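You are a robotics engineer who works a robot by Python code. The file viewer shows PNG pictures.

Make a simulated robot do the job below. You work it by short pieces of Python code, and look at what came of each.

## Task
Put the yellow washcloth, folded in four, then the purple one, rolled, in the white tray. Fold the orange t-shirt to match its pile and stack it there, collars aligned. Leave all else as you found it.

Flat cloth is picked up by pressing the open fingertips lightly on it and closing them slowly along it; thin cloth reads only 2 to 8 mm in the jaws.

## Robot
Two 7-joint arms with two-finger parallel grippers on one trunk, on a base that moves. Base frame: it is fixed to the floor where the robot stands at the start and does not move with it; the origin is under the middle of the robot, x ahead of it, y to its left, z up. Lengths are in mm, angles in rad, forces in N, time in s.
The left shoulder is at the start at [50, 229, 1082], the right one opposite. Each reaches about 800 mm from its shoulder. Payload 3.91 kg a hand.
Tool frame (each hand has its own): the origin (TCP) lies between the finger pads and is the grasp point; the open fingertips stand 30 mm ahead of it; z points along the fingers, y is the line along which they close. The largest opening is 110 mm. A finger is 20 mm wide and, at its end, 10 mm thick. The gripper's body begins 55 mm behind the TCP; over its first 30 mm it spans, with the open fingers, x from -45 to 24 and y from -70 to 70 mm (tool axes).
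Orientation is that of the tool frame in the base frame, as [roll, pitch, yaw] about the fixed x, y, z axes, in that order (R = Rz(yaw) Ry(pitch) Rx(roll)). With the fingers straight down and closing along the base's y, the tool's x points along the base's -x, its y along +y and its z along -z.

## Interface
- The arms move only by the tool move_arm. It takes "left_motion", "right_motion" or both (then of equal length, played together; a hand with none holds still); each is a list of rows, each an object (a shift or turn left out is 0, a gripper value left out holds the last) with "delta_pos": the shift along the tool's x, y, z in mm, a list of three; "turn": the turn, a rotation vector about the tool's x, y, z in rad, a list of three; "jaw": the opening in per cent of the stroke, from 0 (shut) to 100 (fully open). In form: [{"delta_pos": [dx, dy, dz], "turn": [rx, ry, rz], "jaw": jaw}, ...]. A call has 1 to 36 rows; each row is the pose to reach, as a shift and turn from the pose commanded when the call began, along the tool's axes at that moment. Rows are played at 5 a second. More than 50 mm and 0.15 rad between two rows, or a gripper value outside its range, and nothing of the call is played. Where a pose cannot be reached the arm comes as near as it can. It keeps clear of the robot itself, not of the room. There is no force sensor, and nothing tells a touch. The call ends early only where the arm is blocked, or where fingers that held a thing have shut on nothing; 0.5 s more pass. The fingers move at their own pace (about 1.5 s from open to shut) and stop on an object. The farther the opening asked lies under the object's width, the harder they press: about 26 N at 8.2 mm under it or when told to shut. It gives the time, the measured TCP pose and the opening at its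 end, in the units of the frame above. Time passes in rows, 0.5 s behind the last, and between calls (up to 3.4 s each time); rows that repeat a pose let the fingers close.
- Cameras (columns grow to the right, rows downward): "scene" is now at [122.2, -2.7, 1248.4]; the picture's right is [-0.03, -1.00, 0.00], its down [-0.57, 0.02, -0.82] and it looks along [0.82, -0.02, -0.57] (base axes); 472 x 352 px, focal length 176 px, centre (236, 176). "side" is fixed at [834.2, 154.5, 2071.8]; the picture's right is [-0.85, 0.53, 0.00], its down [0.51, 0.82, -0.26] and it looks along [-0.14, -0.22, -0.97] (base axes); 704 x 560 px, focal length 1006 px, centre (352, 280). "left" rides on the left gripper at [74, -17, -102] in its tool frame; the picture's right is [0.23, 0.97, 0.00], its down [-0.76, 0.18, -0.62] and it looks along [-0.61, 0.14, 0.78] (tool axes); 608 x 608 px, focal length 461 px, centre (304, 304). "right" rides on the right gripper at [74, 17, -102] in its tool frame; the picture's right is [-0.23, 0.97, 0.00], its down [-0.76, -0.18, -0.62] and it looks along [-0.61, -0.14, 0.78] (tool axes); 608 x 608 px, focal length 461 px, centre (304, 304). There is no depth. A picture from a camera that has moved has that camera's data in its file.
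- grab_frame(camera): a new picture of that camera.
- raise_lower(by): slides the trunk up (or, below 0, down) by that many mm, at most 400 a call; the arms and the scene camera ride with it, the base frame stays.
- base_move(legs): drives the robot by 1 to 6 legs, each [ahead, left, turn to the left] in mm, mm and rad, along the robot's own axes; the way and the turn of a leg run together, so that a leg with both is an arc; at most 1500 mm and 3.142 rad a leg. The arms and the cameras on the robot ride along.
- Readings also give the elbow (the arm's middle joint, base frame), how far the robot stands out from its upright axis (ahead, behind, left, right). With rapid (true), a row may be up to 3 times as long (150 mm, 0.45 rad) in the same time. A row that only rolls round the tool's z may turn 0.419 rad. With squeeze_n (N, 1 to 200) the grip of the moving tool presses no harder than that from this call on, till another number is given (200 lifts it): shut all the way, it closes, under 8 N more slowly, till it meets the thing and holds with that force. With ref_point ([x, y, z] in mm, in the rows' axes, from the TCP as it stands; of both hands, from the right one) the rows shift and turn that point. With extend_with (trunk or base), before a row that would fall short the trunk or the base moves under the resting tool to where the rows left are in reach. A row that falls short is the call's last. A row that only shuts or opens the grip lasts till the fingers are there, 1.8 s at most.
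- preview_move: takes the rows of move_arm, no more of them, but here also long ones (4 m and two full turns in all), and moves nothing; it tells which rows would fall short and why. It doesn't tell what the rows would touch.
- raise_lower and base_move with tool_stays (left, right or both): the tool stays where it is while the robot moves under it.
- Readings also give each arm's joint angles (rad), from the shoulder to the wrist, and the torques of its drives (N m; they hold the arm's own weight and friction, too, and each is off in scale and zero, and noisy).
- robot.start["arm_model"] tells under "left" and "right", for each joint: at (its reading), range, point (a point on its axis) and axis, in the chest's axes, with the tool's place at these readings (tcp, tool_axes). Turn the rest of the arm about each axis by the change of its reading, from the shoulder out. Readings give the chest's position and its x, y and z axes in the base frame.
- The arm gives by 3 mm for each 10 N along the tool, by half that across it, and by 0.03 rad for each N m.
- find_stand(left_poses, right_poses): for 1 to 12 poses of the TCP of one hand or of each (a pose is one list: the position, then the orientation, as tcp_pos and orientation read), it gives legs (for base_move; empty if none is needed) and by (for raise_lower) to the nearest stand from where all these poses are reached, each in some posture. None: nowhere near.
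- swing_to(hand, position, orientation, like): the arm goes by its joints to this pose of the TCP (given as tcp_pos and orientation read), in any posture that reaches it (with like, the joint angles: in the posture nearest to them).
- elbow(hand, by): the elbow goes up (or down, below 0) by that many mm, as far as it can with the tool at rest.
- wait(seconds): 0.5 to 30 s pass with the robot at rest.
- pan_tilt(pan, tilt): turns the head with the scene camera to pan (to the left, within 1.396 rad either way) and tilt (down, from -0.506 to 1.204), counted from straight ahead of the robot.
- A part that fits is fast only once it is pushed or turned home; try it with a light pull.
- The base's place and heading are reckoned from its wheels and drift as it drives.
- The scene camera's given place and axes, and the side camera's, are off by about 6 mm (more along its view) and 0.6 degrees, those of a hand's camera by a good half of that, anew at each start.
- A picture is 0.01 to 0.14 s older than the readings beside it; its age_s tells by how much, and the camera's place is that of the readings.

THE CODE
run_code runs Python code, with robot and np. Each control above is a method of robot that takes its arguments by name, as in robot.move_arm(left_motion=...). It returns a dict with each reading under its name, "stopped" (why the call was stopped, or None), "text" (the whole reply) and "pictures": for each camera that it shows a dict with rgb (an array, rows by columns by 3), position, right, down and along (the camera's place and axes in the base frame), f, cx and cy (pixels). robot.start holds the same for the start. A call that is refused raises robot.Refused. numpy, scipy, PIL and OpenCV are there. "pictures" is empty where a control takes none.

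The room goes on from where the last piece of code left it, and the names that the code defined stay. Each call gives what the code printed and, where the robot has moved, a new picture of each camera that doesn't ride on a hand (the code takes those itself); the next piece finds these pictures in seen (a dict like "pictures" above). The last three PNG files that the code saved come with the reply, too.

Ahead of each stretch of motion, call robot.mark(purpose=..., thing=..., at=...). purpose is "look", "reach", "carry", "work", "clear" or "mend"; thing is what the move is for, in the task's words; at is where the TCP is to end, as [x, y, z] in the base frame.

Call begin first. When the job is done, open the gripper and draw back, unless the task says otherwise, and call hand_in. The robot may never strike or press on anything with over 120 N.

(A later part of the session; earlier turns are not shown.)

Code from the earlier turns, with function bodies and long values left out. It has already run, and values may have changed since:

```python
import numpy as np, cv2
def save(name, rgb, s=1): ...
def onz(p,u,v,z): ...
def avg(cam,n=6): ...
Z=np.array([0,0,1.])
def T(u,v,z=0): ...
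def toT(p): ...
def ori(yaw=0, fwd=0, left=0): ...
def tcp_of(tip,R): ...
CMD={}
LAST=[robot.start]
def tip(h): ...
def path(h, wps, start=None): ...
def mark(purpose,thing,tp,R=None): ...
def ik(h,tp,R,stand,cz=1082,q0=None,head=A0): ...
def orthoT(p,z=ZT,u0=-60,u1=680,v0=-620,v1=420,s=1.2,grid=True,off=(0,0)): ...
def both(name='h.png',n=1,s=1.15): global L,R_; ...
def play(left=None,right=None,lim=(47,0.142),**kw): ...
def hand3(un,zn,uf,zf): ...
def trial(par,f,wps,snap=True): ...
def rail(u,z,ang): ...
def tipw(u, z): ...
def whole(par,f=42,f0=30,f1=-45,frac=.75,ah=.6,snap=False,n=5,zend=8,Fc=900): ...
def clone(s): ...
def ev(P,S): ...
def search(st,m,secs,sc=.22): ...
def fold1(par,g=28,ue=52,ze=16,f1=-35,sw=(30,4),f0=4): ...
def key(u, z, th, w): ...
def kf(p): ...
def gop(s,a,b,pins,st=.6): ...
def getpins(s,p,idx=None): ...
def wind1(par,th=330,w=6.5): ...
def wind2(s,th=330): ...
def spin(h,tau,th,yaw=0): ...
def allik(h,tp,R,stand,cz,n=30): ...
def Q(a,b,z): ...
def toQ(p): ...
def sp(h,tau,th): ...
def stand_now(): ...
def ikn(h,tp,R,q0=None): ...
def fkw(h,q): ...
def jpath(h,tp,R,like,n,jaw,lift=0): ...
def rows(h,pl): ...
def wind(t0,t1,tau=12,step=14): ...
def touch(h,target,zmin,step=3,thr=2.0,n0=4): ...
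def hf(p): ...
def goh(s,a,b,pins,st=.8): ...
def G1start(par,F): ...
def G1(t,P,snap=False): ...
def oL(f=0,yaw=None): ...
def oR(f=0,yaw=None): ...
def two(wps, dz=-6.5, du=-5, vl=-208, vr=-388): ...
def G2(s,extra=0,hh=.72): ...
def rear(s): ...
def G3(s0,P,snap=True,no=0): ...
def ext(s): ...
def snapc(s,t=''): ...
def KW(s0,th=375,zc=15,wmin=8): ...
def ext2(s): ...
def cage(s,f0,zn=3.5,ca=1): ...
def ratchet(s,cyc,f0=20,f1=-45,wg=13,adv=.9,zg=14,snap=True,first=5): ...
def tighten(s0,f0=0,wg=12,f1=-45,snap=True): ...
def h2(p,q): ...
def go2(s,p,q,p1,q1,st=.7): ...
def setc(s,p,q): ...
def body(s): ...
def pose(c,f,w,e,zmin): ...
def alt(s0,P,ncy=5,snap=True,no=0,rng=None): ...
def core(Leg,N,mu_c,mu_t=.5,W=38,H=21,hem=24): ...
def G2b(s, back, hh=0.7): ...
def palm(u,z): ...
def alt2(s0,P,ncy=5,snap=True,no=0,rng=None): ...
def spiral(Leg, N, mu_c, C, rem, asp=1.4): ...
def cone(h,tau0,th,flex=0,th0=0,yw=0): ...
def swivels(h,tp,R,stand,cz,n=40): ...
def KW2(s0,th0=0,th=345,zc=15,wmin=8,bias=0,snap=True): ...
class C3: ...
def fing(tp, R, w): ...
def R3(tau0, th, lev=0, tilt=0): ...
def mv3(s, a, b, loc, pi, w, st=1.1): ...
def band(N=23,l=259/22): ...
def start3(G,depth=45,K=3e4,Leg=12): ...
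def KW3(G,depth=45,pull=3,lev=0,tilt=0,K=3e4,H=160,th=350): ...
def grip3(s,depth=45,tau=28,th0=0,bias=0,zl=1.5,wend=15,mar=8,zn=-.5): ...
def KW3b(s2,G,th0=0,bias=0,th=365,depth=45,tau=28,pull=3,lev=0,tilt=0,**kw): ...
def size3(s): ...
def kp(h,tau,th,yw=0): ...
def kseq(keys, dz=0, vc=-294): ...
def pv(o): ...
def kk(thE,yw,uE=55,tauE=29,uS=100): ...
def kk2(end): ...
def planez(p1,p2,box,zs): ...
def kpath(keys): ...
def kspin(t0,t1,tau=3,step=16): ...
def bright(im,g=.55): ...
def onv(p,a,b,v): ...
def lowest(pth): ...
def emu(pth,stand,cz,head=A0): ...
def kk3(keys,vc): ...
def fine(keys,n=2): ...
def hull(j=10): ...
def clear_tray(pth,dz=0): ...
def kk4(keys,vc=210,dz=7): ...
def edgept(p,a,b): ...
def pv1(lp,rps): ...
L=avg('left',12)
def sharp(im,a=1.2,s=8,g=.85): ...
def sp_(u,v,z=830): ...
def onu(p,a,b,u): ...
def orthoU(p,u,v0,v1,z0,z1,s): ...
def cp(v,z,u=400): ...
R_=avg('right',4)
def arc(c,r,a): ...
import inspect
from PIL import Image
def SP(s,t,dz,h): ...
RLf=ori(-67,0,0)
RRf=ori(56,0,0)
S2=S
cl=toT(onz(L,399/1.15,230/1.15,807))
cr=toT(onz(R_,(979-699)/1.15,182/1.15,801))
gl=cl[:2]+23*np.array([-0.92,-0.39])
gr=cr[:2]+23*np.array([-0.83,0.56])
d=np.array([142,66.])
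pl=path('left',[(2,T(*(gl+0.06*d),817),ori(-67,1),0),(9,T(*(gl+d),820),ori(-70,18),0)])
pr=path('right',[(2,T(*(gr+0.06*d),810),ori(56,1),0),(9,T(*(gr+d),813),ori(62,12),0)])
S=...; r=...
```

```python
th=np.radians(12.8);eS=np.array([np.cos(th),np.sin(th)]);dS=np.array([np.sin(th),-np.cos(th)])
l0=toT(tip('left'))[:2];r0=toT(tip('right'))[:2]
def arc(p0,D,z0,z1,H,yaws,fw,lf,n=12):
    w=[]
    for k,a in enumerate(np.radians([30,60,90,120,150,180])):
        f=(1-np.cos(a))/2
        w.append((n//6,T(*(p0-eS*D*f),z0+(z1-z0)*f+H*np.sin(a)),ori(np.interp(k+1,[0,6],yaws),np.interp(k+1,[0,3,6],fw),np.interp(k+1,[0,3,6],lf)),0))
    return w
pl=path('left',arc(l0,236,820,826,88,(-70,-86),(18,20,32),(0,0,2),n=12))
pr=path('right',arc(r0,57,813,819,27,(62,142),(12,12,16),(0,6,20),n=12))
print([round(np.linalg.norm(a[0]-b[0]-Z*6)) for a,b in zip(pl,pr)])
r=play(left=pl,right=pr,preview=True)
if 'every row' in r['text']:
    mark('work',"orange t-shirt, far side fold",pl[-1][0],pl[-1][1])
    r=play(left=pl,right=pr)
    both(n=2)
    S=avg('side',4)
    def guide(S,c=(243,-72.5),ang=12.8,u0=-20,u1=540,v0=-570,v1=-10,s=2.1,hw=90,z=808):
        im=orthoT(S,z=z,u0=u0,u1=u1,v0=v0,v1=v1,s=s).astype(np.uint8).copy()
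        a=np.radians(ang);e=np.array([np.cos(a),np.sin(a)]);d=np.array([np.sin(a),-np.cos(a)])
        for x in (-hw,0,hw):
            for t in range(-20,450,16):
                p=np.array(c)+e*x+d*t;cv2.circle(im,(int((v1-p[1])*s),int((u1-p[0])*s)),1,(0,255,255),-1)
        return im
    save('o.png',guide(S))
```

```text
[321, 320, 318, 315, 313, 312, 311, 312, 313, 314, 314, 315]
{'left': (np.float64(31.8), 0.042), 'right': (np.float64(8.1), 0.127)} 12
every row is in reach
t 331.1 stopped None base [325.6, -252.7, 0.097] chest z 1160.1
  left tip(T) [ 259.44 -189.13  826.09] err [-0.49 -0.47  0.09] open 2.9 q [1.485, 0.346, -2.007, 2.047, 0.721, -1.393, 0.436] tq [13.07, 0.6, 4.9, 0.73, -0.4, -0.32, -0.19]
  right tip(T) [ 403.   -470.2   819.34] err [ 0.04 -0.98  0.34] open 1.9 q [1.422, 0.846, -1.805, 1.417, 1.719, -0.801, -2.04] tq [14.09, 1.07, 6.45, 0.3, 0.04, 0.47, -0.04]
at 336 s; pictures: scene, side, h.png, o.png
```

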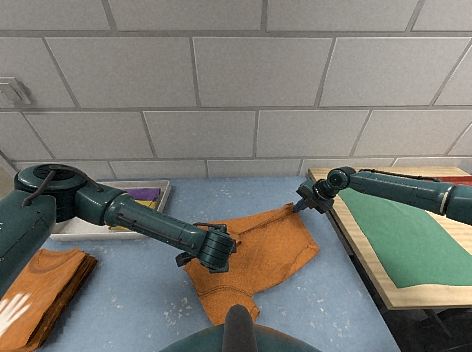

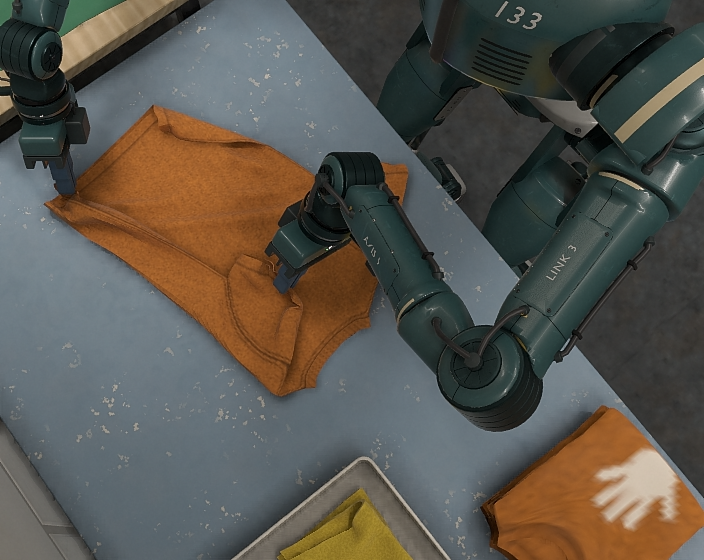

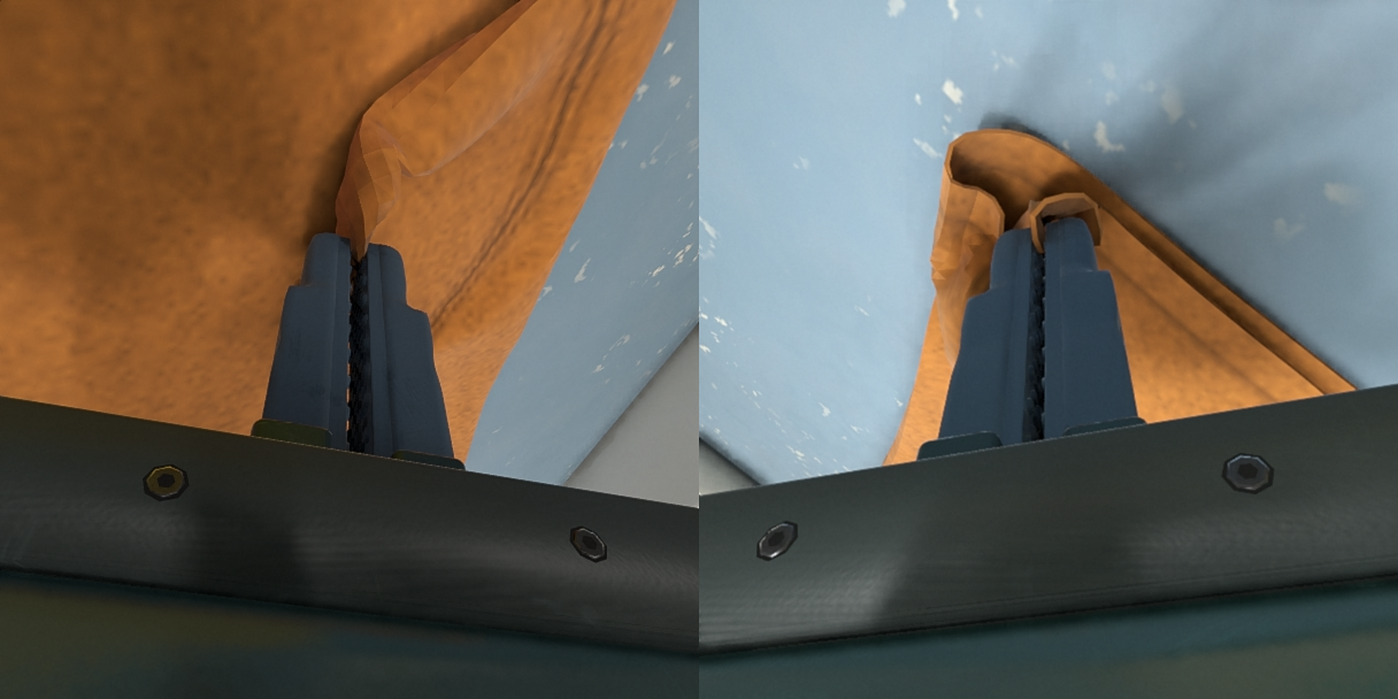

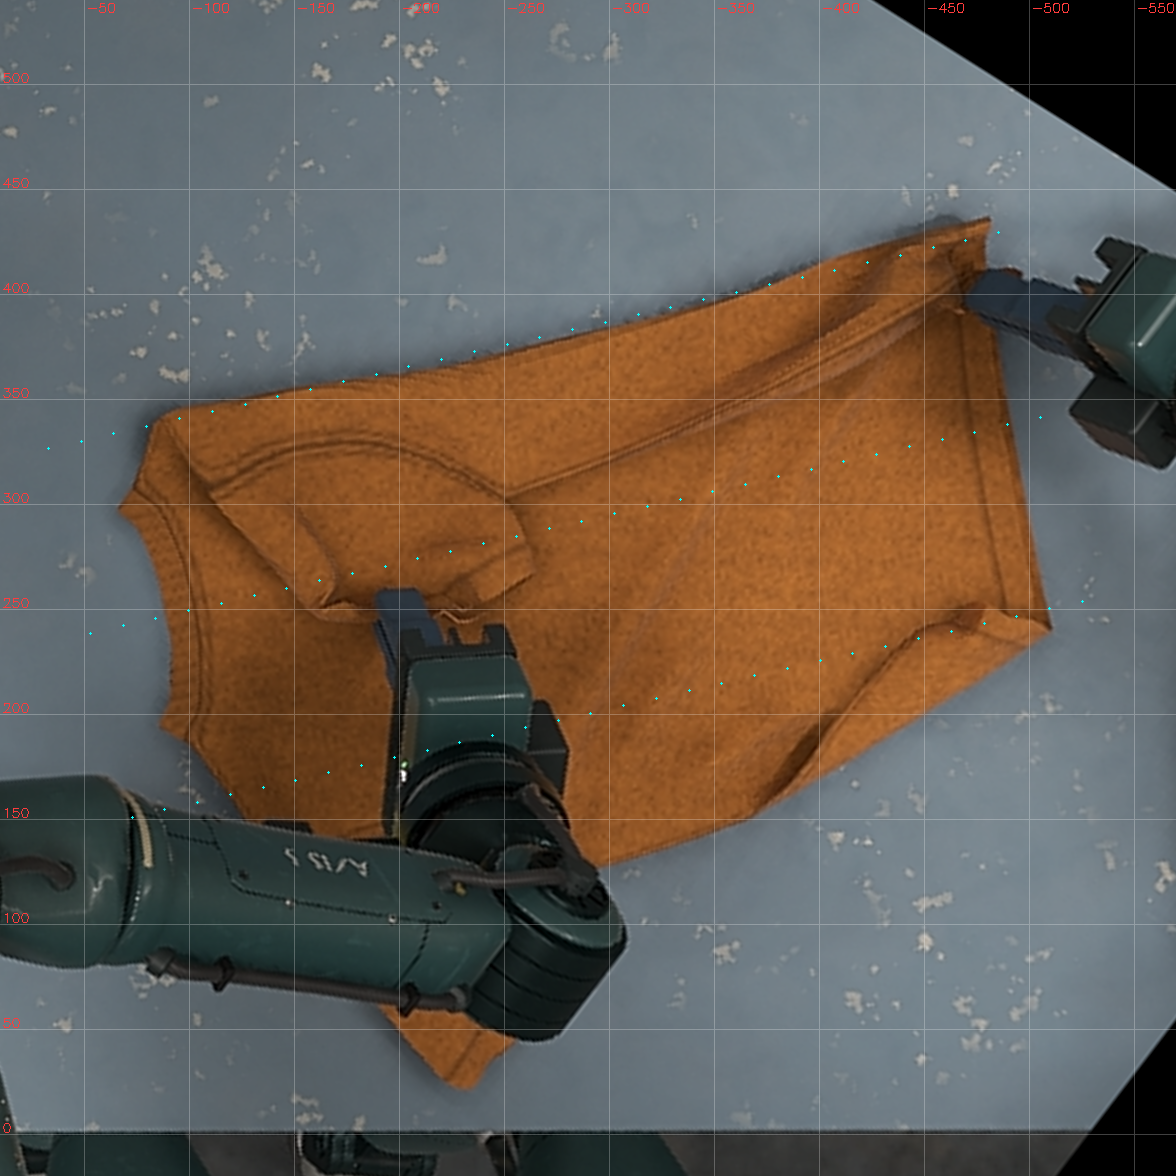

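```python
l1=toT(tip('left'))[:2];r1=toT(tip('right'))[:2]
Rl=CMD['left'][1];Rr=CMD['right'][1]
pl=path('left',[(3,T(*(l1-eS*3),824),Rl,0),(3,T(*(l1-eS*12),825),Rl,26),(2,T(*(l1-eS*40),868),ori(-86,26),32),(7,T(55,-228,860),ori(-90,0),32)])
pr=path('right',[(3,T(*(r1-eS*20+dS*1),816),Rr,0),(3,T(*(r1-eS*29+dS*4),818),Rr,24),(2,T(*(r1-eS*45+dS*18),858),ori(142,12,16),28),(7,T(240,-478,858),ori(125,0,0),28)])
r=play(left=pl,right=pr,preview=True)
if 'every row' in r['text']:
    mark('work',"orange t-shirt, far side fold",pr[5][0],pr[5][1])
    r=play(left=pl[:6],right=pr[:6],quiet=True)
    mark('reach',"orange t-shirt, near cuff and hem corner",T(55,-228,804),ori(-90))
    r=play(left=pl[6:],right=pr[6:])
    both(n=3)
    S=avg('side',4);save('o.png',guide(S))
```

```text
{'left': (np.float64(29.0), 0.066), 'right': (np.float64(25.5), 0.068)} 15
every row is in reach
t 339.5 stopped None base [325.6, -252.7, 0.097] chest z 1161.1
  left tip(T) [  55.01 -228.4   860.5 ] err [ 0.05 -0.4   0.5 ] open 31.6 q [1.447, 0.211, -1.801, 2.286, 1.307, -1.461, 0.532] tq [9.68, 0.29, 4.07, 0.49, -0.11, 0.0, -0.15]
  right tip(T) [ 239.32 -477.91  858.6 ] err [-0.68  0.02  0.6 ] open 28.1 q [1.658, 0.977, -1.955, 2.0, 1.478, -1.262, -1.157] tq [10.67, -0.39, 6.01, 0.02, 0.02, -0.04, -0.02]
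at 339 s; pictures: scene, side, h.png, o.png
```

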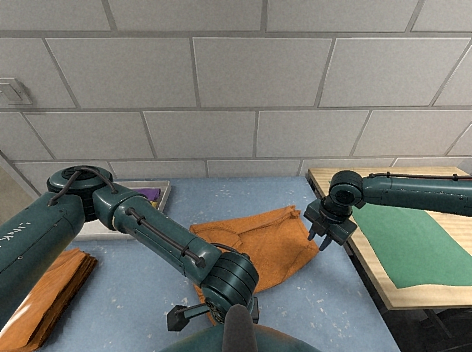

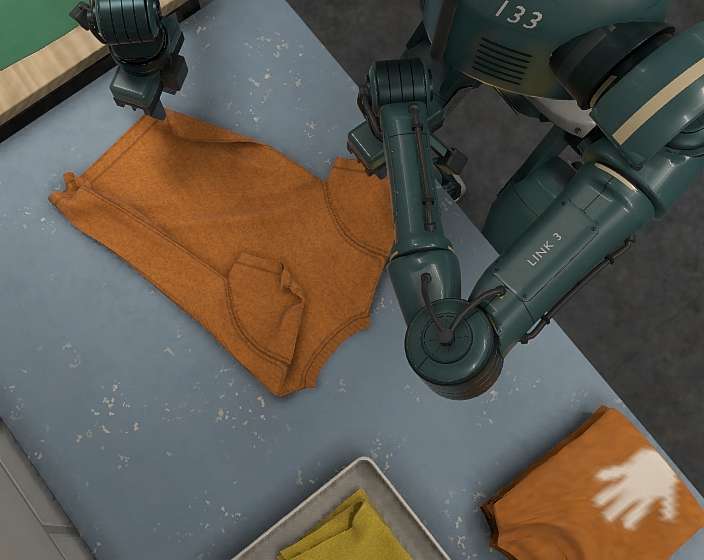

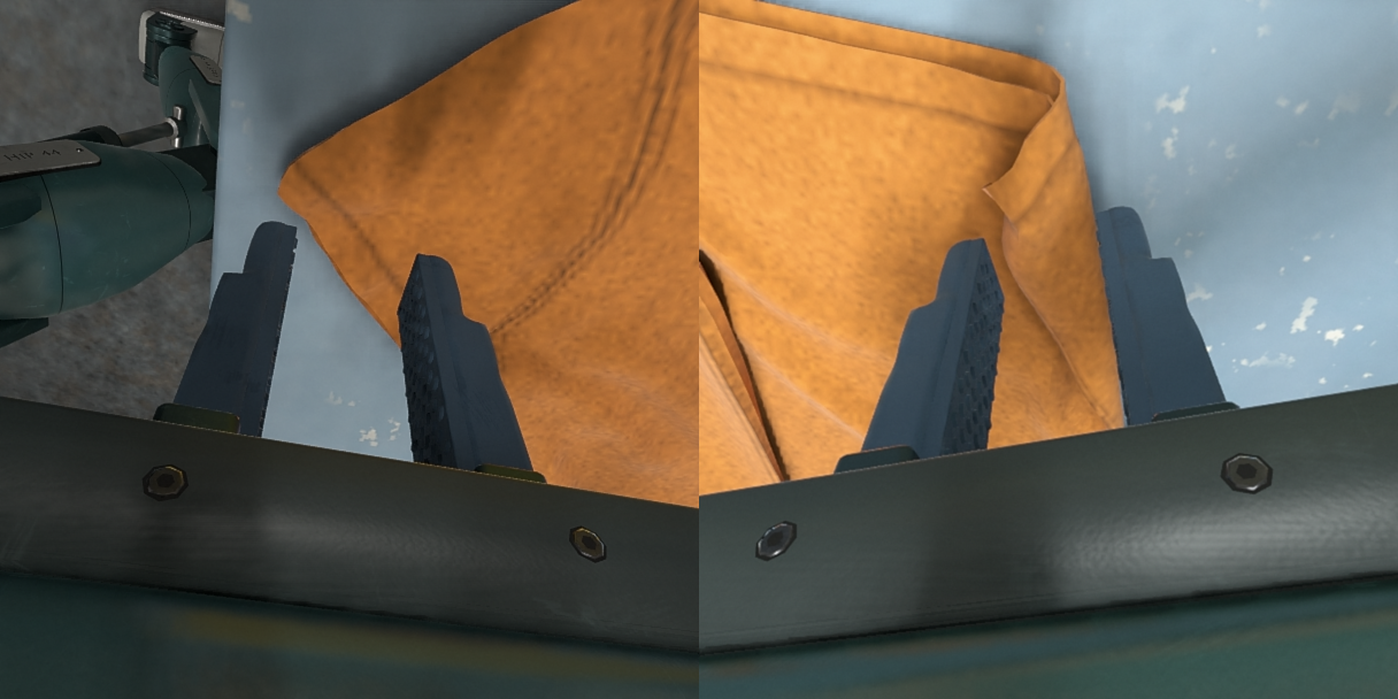

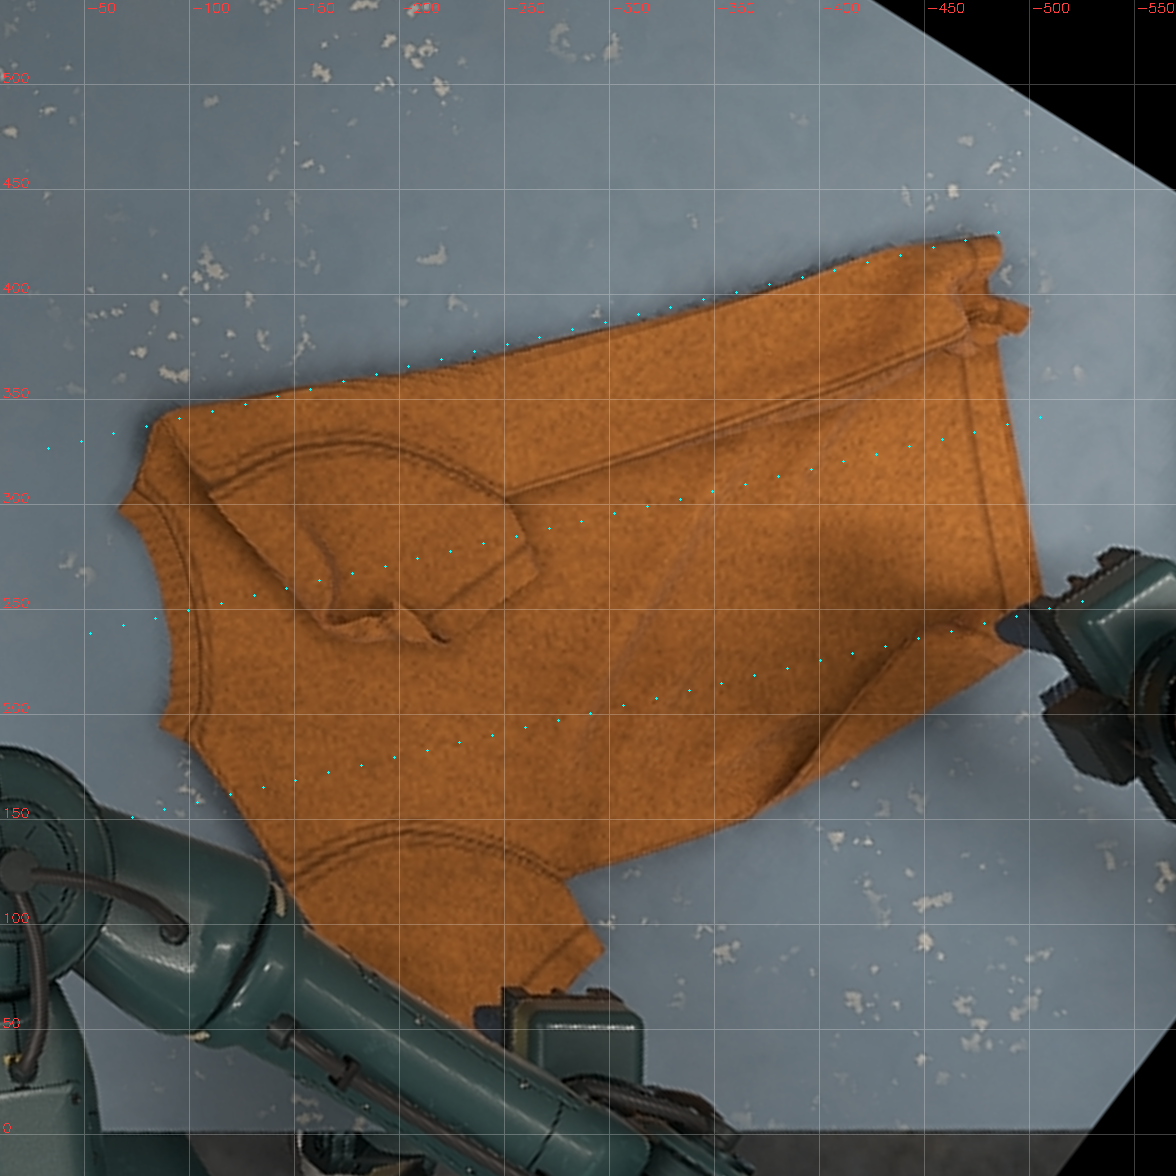

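```python
S3=S;Rn=R_;Ln=L
def big(p,box,s=4,g=None):
    im=np.asarray(Image.fromarray(np.asarray(p['rgb']).astype(np.uint8)).crop(box).resize(((box[2]-box[0])*s,(box[3]-box[1])*s),Image.LANCZOS))
    return bright(im,g) if g else im
save('r.png',big(R_,(180,20,440,390),3))
save('s.png',big(S2,(190,0,350,110),8))
for nm,c in (('tip',(983,189)),('notch',(1012,222)),('seam',(1004,250)),('seam2',(1050,335)),('foldhem',(1062,72)),('fold',(1095,215))):
    print(nm,[np.round(toT(onz(R_,(c[0]-699)/1.15,c[1]/1.15,z)),0) for z in (800,808,816)])
print('cuff',[np.round(toT(onz(L,x/1.15,y/1.15,808)),0) for x,y in ((278,192),(288,168),(398,345),(480,47))])
save('o.png',orthoT(R_,z=808,u0=170,u1=330,v0=-540,v1=-380,s=6))
```

```text
tip [array([ 262., -468.,  800.]), array([ 262., -471.,  808.]), array([ 262., -475.,  816.])]
notch [array([ 248., -460.,  800.]), array([ 248., -463.,  808.]), array([ 249., -467.,  816.])]
seam [array([ 246., -447.,  800.]), array([ 247., -451.,  808.]), array([ 248., -456.,  816.])]
seam2 [array([ 213., -415.,  800.]), array([ 216., -420.,  808.]), array([ 218., -426.,  816.])]
foldhem [array([ 250., -515.,  800.]), array([ 251., -516.,  808.]), array([ 251., -518.,  816.])]
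fold [array([ 219., -474.,  800.]), array([ 221., -477.,  808.]), array([ 223., -481.,  816.])]
cuff [array([  30., -232.,  808.]), array([  32., -223.,  808.]), array([  92., -290.,  808.]), array([  84., -173.,  808.])]
at 339 s; pictures: r.png, s.png, o.png
```

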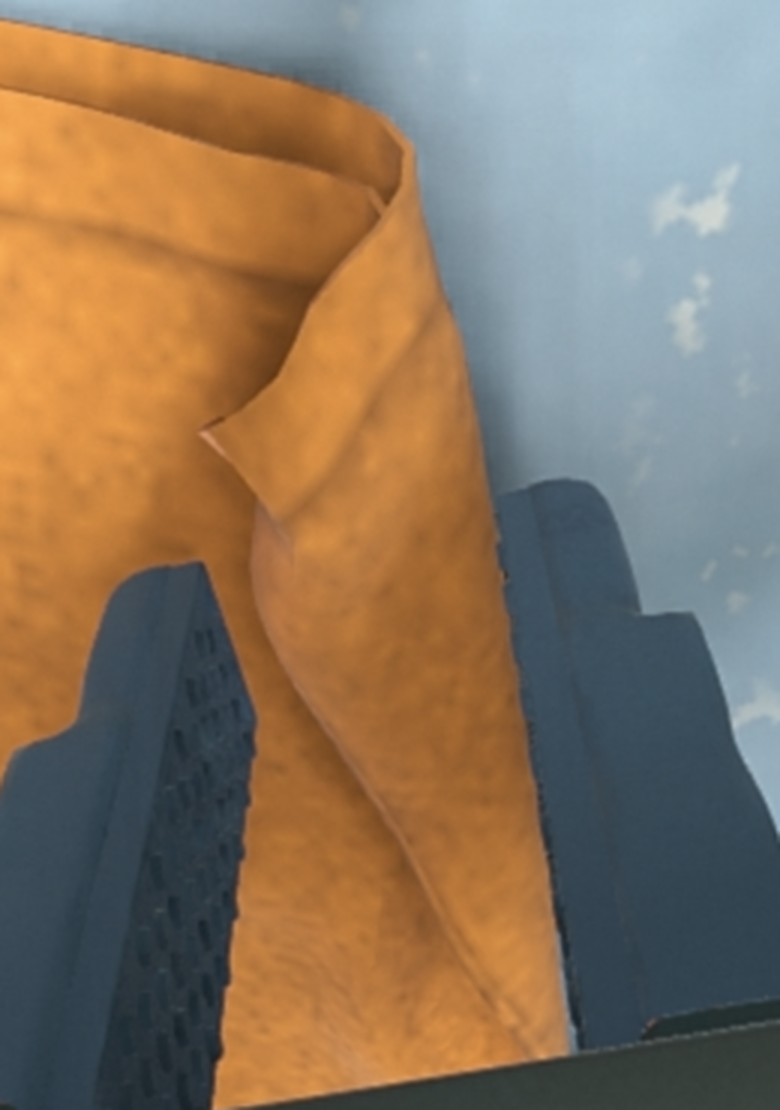

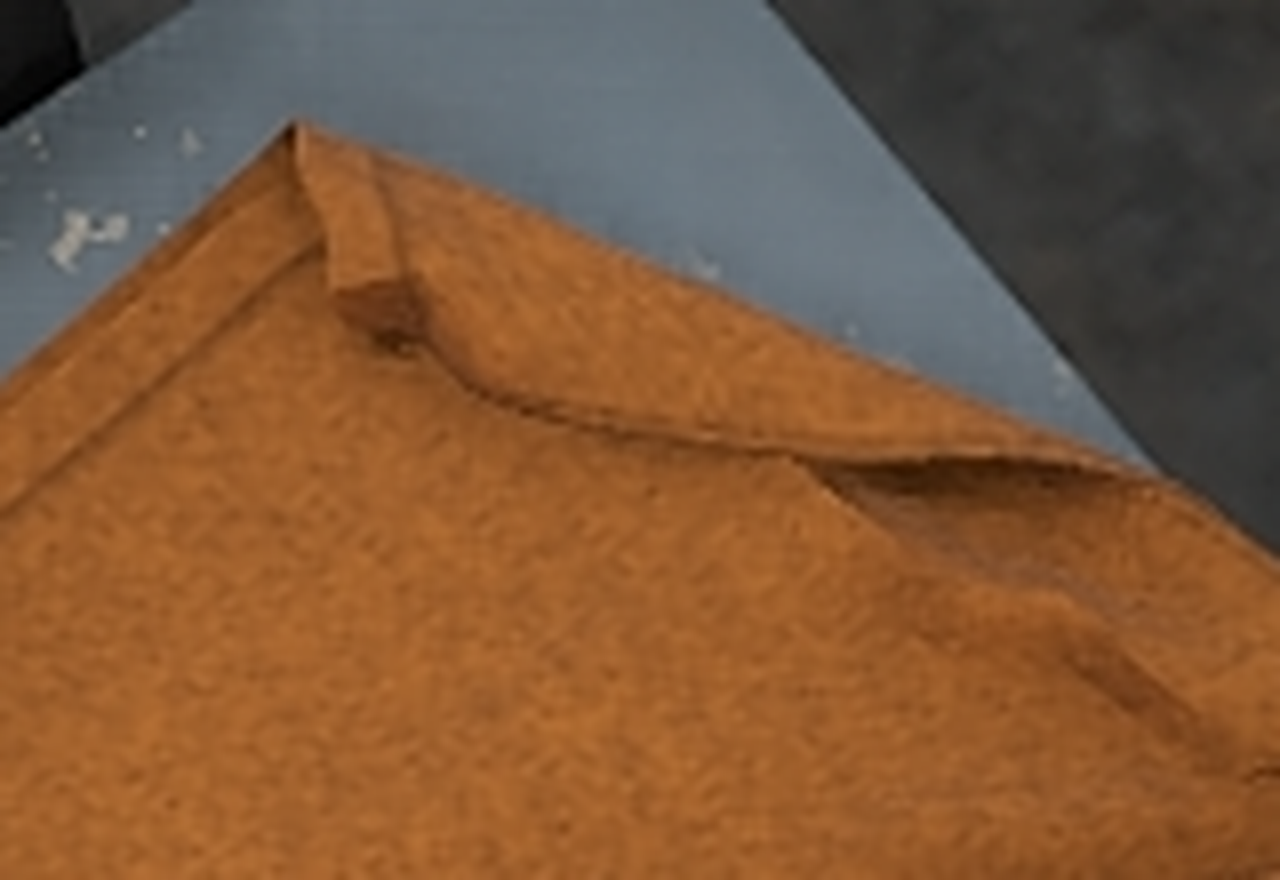

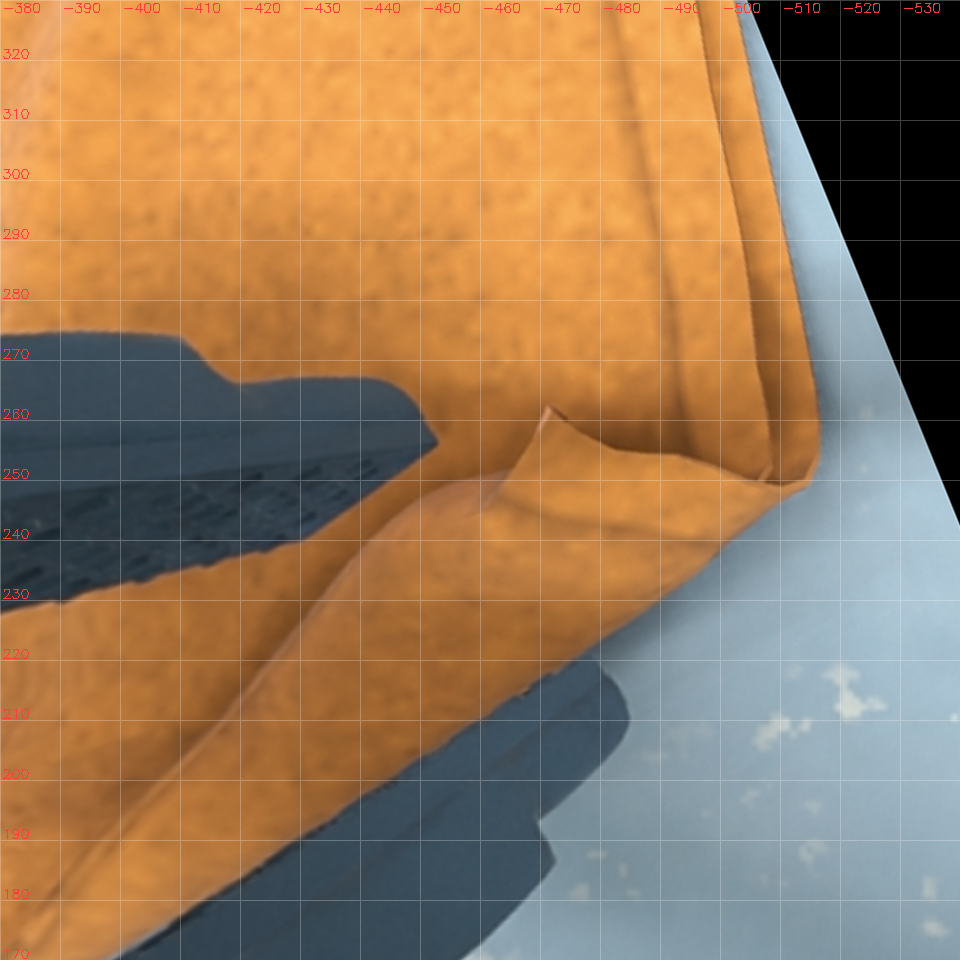

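```python
RLn=ori(-90,0);RRn=ori(147,0)
pl=path('left',[(5,T(48,-228,804.5),RLn,27)])
pr=path('right',[(3,T(254,-470,832),RRn,25),(2,T(254,-470,806),RRn,25)])
r=play(left=pl,right=pr,preview=True)
if 'every row' in r['text']:
    r=play(left=pl,right=pr)
    both(n=2)
```

```text
{'left': (np.float64(11.2), 0.0), 'right': (np.float64(14.0), 0.128)} 5
every row is in reach
t 341.1 stopped None base [325.6, -252.7, 0.097] chest z 1160.2
  left tip(T) [  48.27 -228.38  805.2 ] err [ 0.31 -0.35  0.7 ] open 24.8 q [1.346, 0.195, -1.93, 2.227, 1.14, -1.401, 0.541] tq [10.04, 0.07, 3.66, 1.56, -0.07, -0.07, -0.06]
  right tip(T) [ 254.01 -470.31  806.3 ] err [ 0.04 -0.31  0.3 ] open 25.1 q [1.564, 0.883, -2.007, 1.876, 1.426, -1.15, -1.543] tq [11.98, 0.49, 5.88, 0.61, -0.03, 0.05, -0.01]
at 341 s; pictures: scene, side, h.png
```

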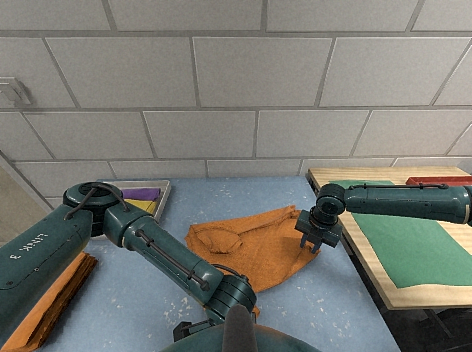

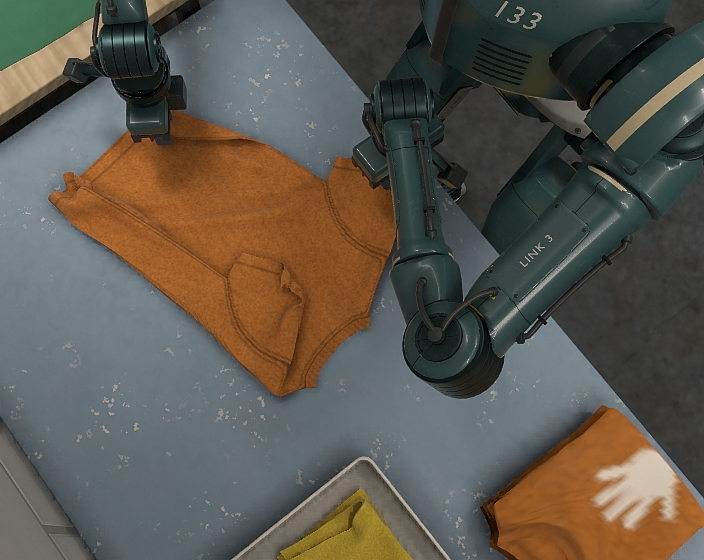

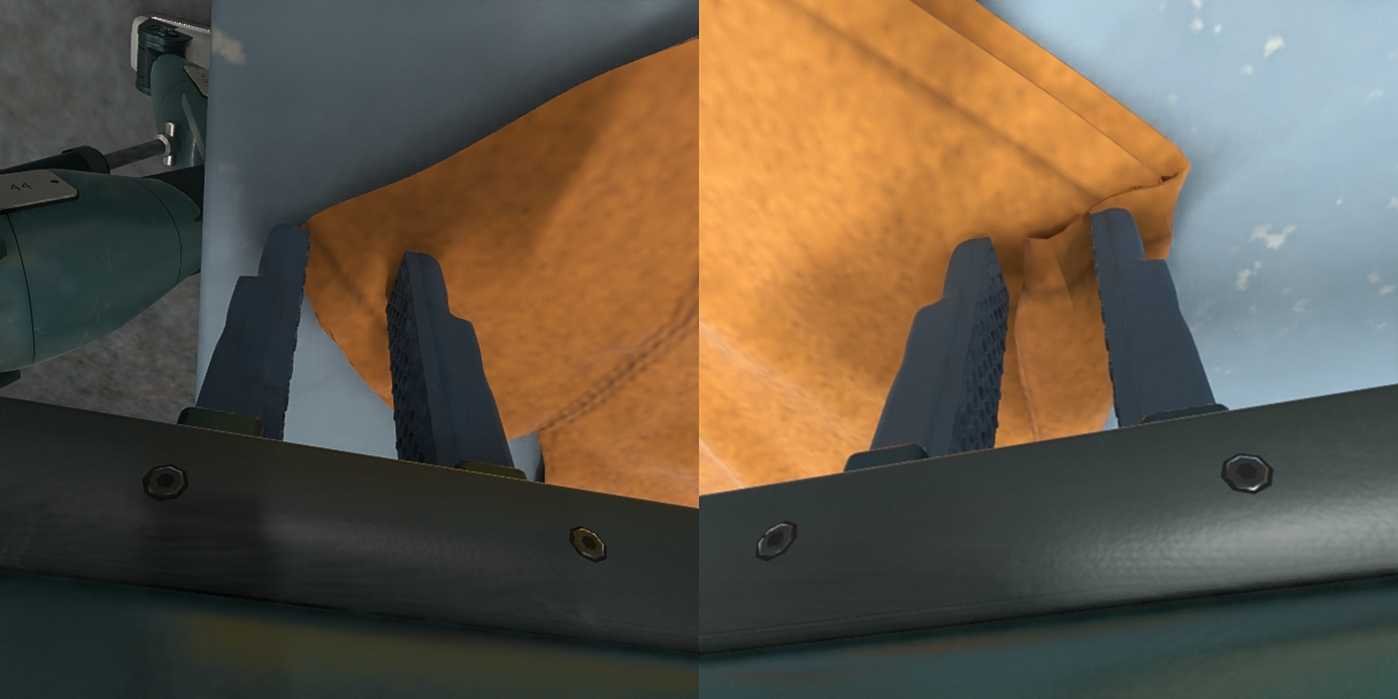

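```python
pl=path('left',[(1,T(48,-228,802),RLn,26),(6,T(58,-228,802),RLn,0),(2,None,None,0)])
pr=path('right',[(1,T(254,-470,805.5),RRn,23),(6,T(254,-470,805.5),RRn,0),(2,None,None,0)])
r=play(left=pl,right=pr)
both(n=2)
```

```text
t 343.6 stopped None base [325.6, -252.7, 0.097] chest z 1160.3
  left tip(T) [  57.26 -228.44  804.4 ] err [-0.69 -0.51  2.4 ] open 2.8 q [1.351, 0.209, -1.923, 2.204, 1.155, -1.389, 0.503] tq [9.76, -0.16, 2.95, 0.36, -0.28, -0.21, -0.09]
  right tip(T) [ 254.01 -470.31  806.2 ] err [ 0.04 -0.31  0.7 ] open 2.5 q [1.562, 0.883, -2.005, 1.876, 1.424, -1.15, -1.543] tq [11.73, -0.37, 5.33, 0.37, -0.04, 0.06, 0.0]
at 344 s; pictures: scene, side, h.png
```

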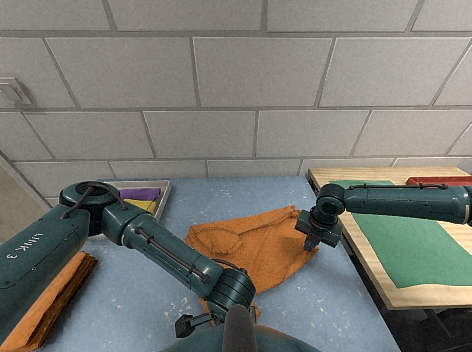

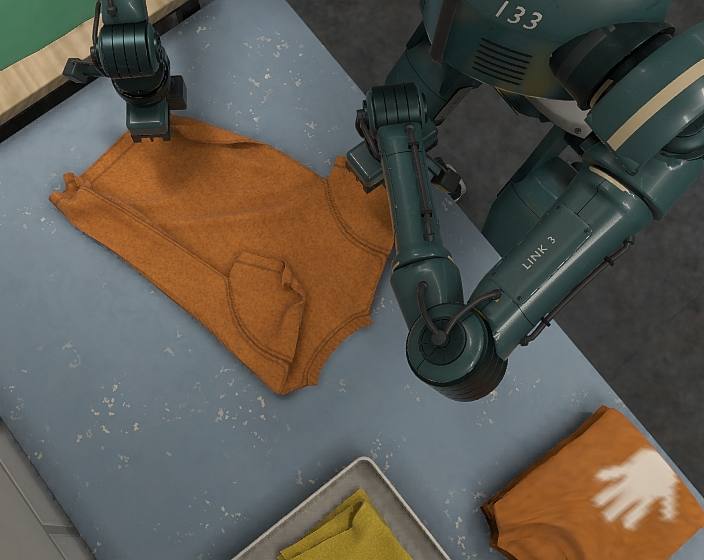

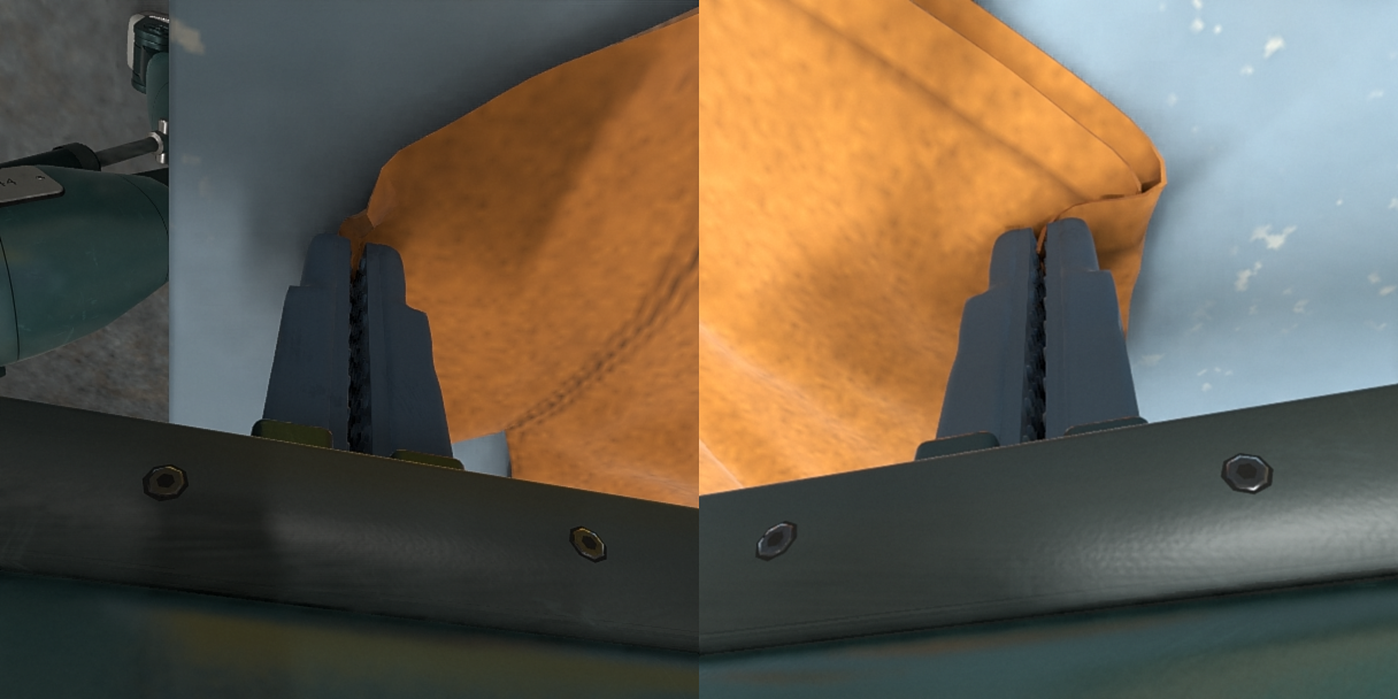

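```python
l0=toT(tip('left'))[:2]
pl=path('left',arc(l0,-255,812,830,95,(-90,-66),(0,-12,-26),(0,0,-6),n=12))
pr=path('right',[(2,T(247,-484,826),ori(137,0),0),(2,T(245,-494,836),ori(124,-3),0),(2,T(252,-494,839),ori(113,-7),0),(3,T(276,-489,834),ori(99,-15,2),0),(3,T(294,-485,818),ori(88,-22,3),0)])
print([round(np.linalg.norm(a[0]-b[0]-Z*6)) for a,b in zip(pl,pr)])
r=play(left=pl,right=pr,preview=True)
if 'every row' in r['text']:
    mark('work',"orange t-shirt, near side fold",pl[-1][0],pl[-1][1])
    r=play(left=pl,right=pr)
    both(n=2)
    S=avg('side',4);save('o.png',guide(S))
```

```text
[313, 313, 313, 312, 310, 311, 312, 313, 314, 315, 315, 314]
{'left': (np.float64(34.5), 0.059), 'right': (np.float64(14.6), 0.116)} 12
every row is in reach
t 346.5 stopped None base [325.6, -252.7, 0.097] chest z 1160.3
  left tip(T) [ 306.79 -171.62  830.01] err [ 0.14 -0.1   0.01] open 2.6 q [1.349, 0.239, -1.634, 1.009, 1.843, -1.611, -0.375] tq [16.38, -0.07, 3.88, 0.14, 0.23, -0.36, -0.02]
  right tip(T) [ 293.9  -485.19  818.47] err [-0.08 -0.2   0.47] open 2.4 q [1.501, 0.668, -1.918, 1.295, 1.89, -1.464, -0.969] tq [14.71, 0.72, 5.46, -0.34, 0.16, -0.1, 0.05]
at 347 s; pictures: scene, side, h.png, o.png
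```

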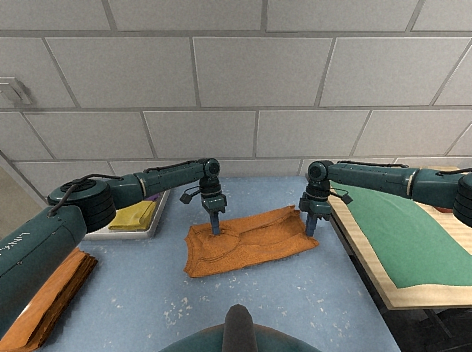

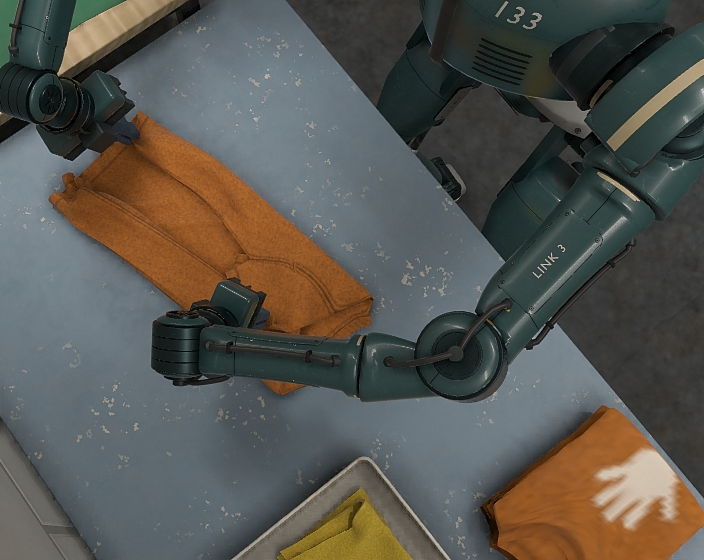

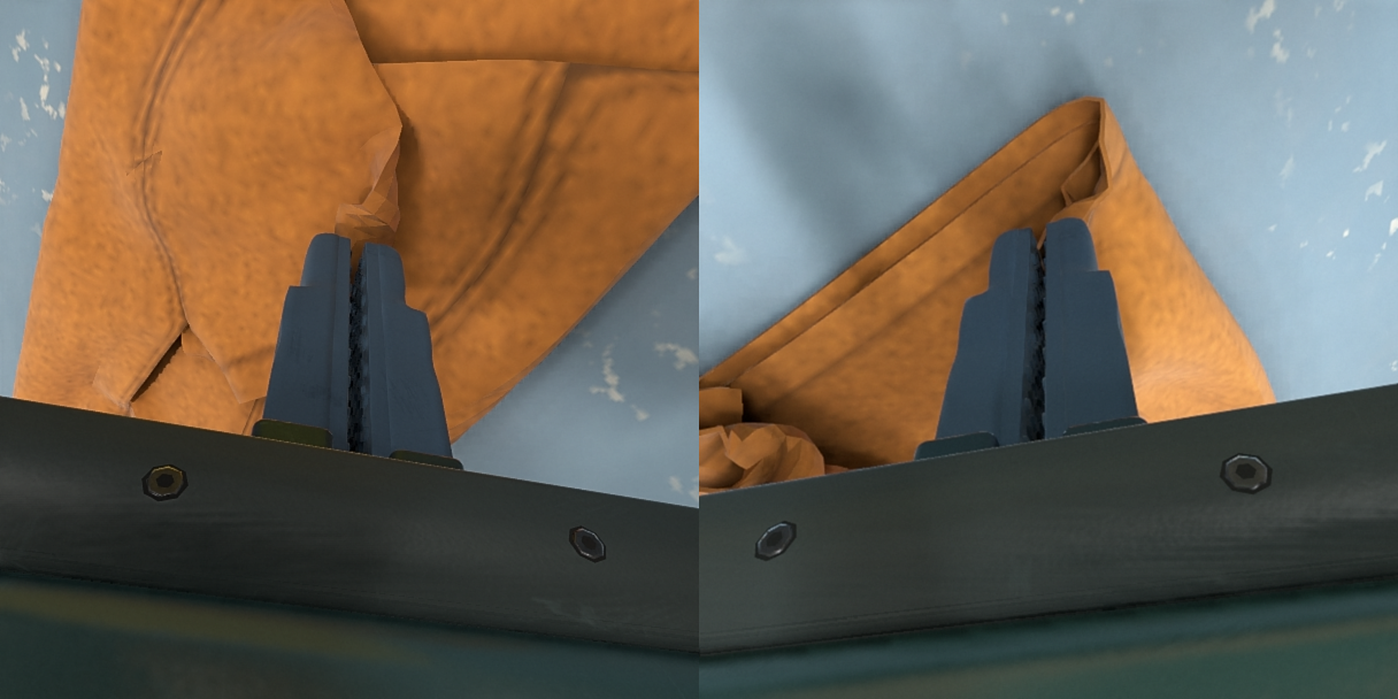

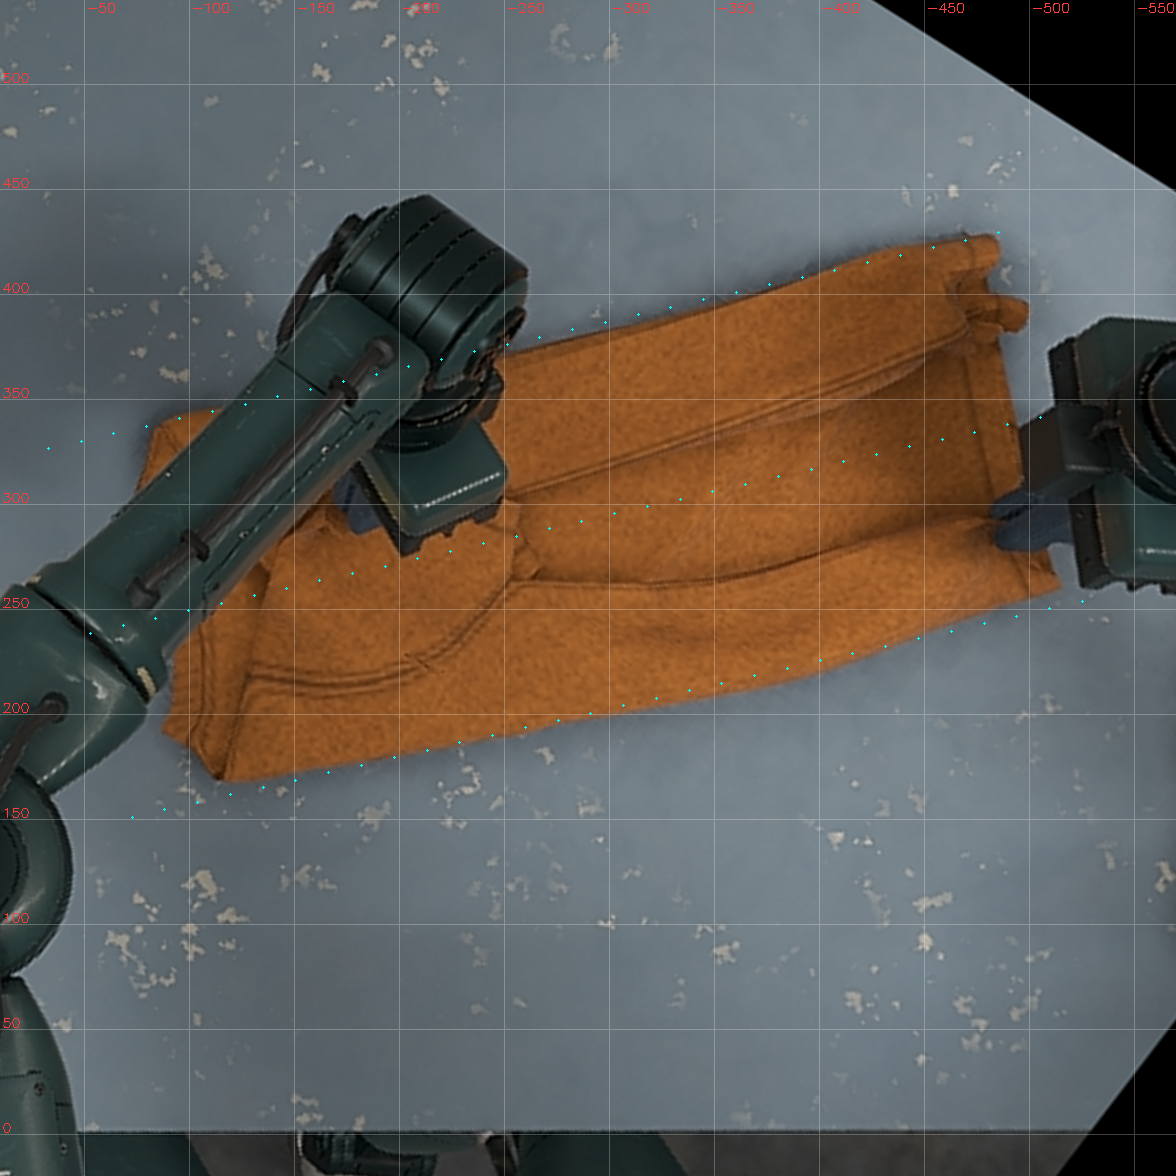

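```python
print(LAST[0]['stands out'], stand_now())
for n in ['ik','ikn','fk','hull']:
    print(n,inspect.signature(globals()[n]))
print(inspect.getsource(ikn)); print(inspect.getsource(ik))
def pose(tp,R): return [float(x) for x in tcp_of(tp,R)]+[float(x) for x in R.as_euler('xyz')]
for f in (0,10,20):
    r=robot.find_stand(left_poses=[pose(T(415,-475,804),ori(-167,f,3))],right_poses=[pose(T(278,-512,799),ori(13,f,3))])
    print(f,r['text'] if r else None)
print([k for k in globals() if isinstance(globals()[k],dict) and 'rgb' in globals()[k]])
```

```text
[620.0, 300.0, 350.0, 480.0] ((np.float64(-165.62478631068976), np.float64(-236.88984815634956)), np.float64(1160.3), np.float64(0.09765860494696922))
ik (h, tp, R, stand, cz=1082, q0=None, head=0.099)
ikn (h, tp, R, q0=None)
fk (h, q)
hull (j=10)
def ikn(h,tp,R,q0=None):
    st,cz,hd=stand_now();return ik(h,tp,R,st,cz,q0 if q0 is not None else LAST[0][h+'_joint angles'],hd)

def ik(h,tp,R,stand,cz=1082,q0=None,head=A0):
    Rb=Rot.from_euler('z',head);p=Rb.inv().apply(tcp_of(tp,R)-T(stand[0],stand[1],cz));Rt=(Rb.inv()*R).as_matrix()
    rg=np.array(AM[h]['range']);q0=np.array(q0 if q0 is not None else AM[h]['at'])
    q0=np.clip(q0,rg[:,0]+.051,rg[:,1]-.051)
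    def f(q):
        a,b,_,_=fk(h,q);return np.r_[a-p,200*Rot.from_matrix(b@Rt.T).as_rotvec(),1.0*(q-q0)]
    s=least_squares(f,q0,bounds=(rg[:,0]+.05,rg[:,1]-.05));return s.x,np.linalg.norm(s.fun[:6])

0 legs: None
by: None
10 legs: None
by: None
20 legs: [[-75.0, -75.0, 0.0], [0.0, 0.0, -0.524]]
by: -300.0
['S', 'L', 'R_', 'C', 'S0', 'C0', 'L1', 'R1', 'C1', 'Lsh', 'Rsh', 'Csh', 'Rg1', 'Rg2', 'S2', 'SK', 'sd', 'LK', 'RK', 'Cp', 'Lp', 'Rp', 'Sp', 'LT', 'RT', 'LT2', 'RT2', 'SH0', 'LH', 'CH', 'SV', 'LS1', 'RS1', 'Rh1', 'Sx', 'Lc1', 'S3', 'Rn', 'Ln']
at 347 s; pictures: scene, side
```

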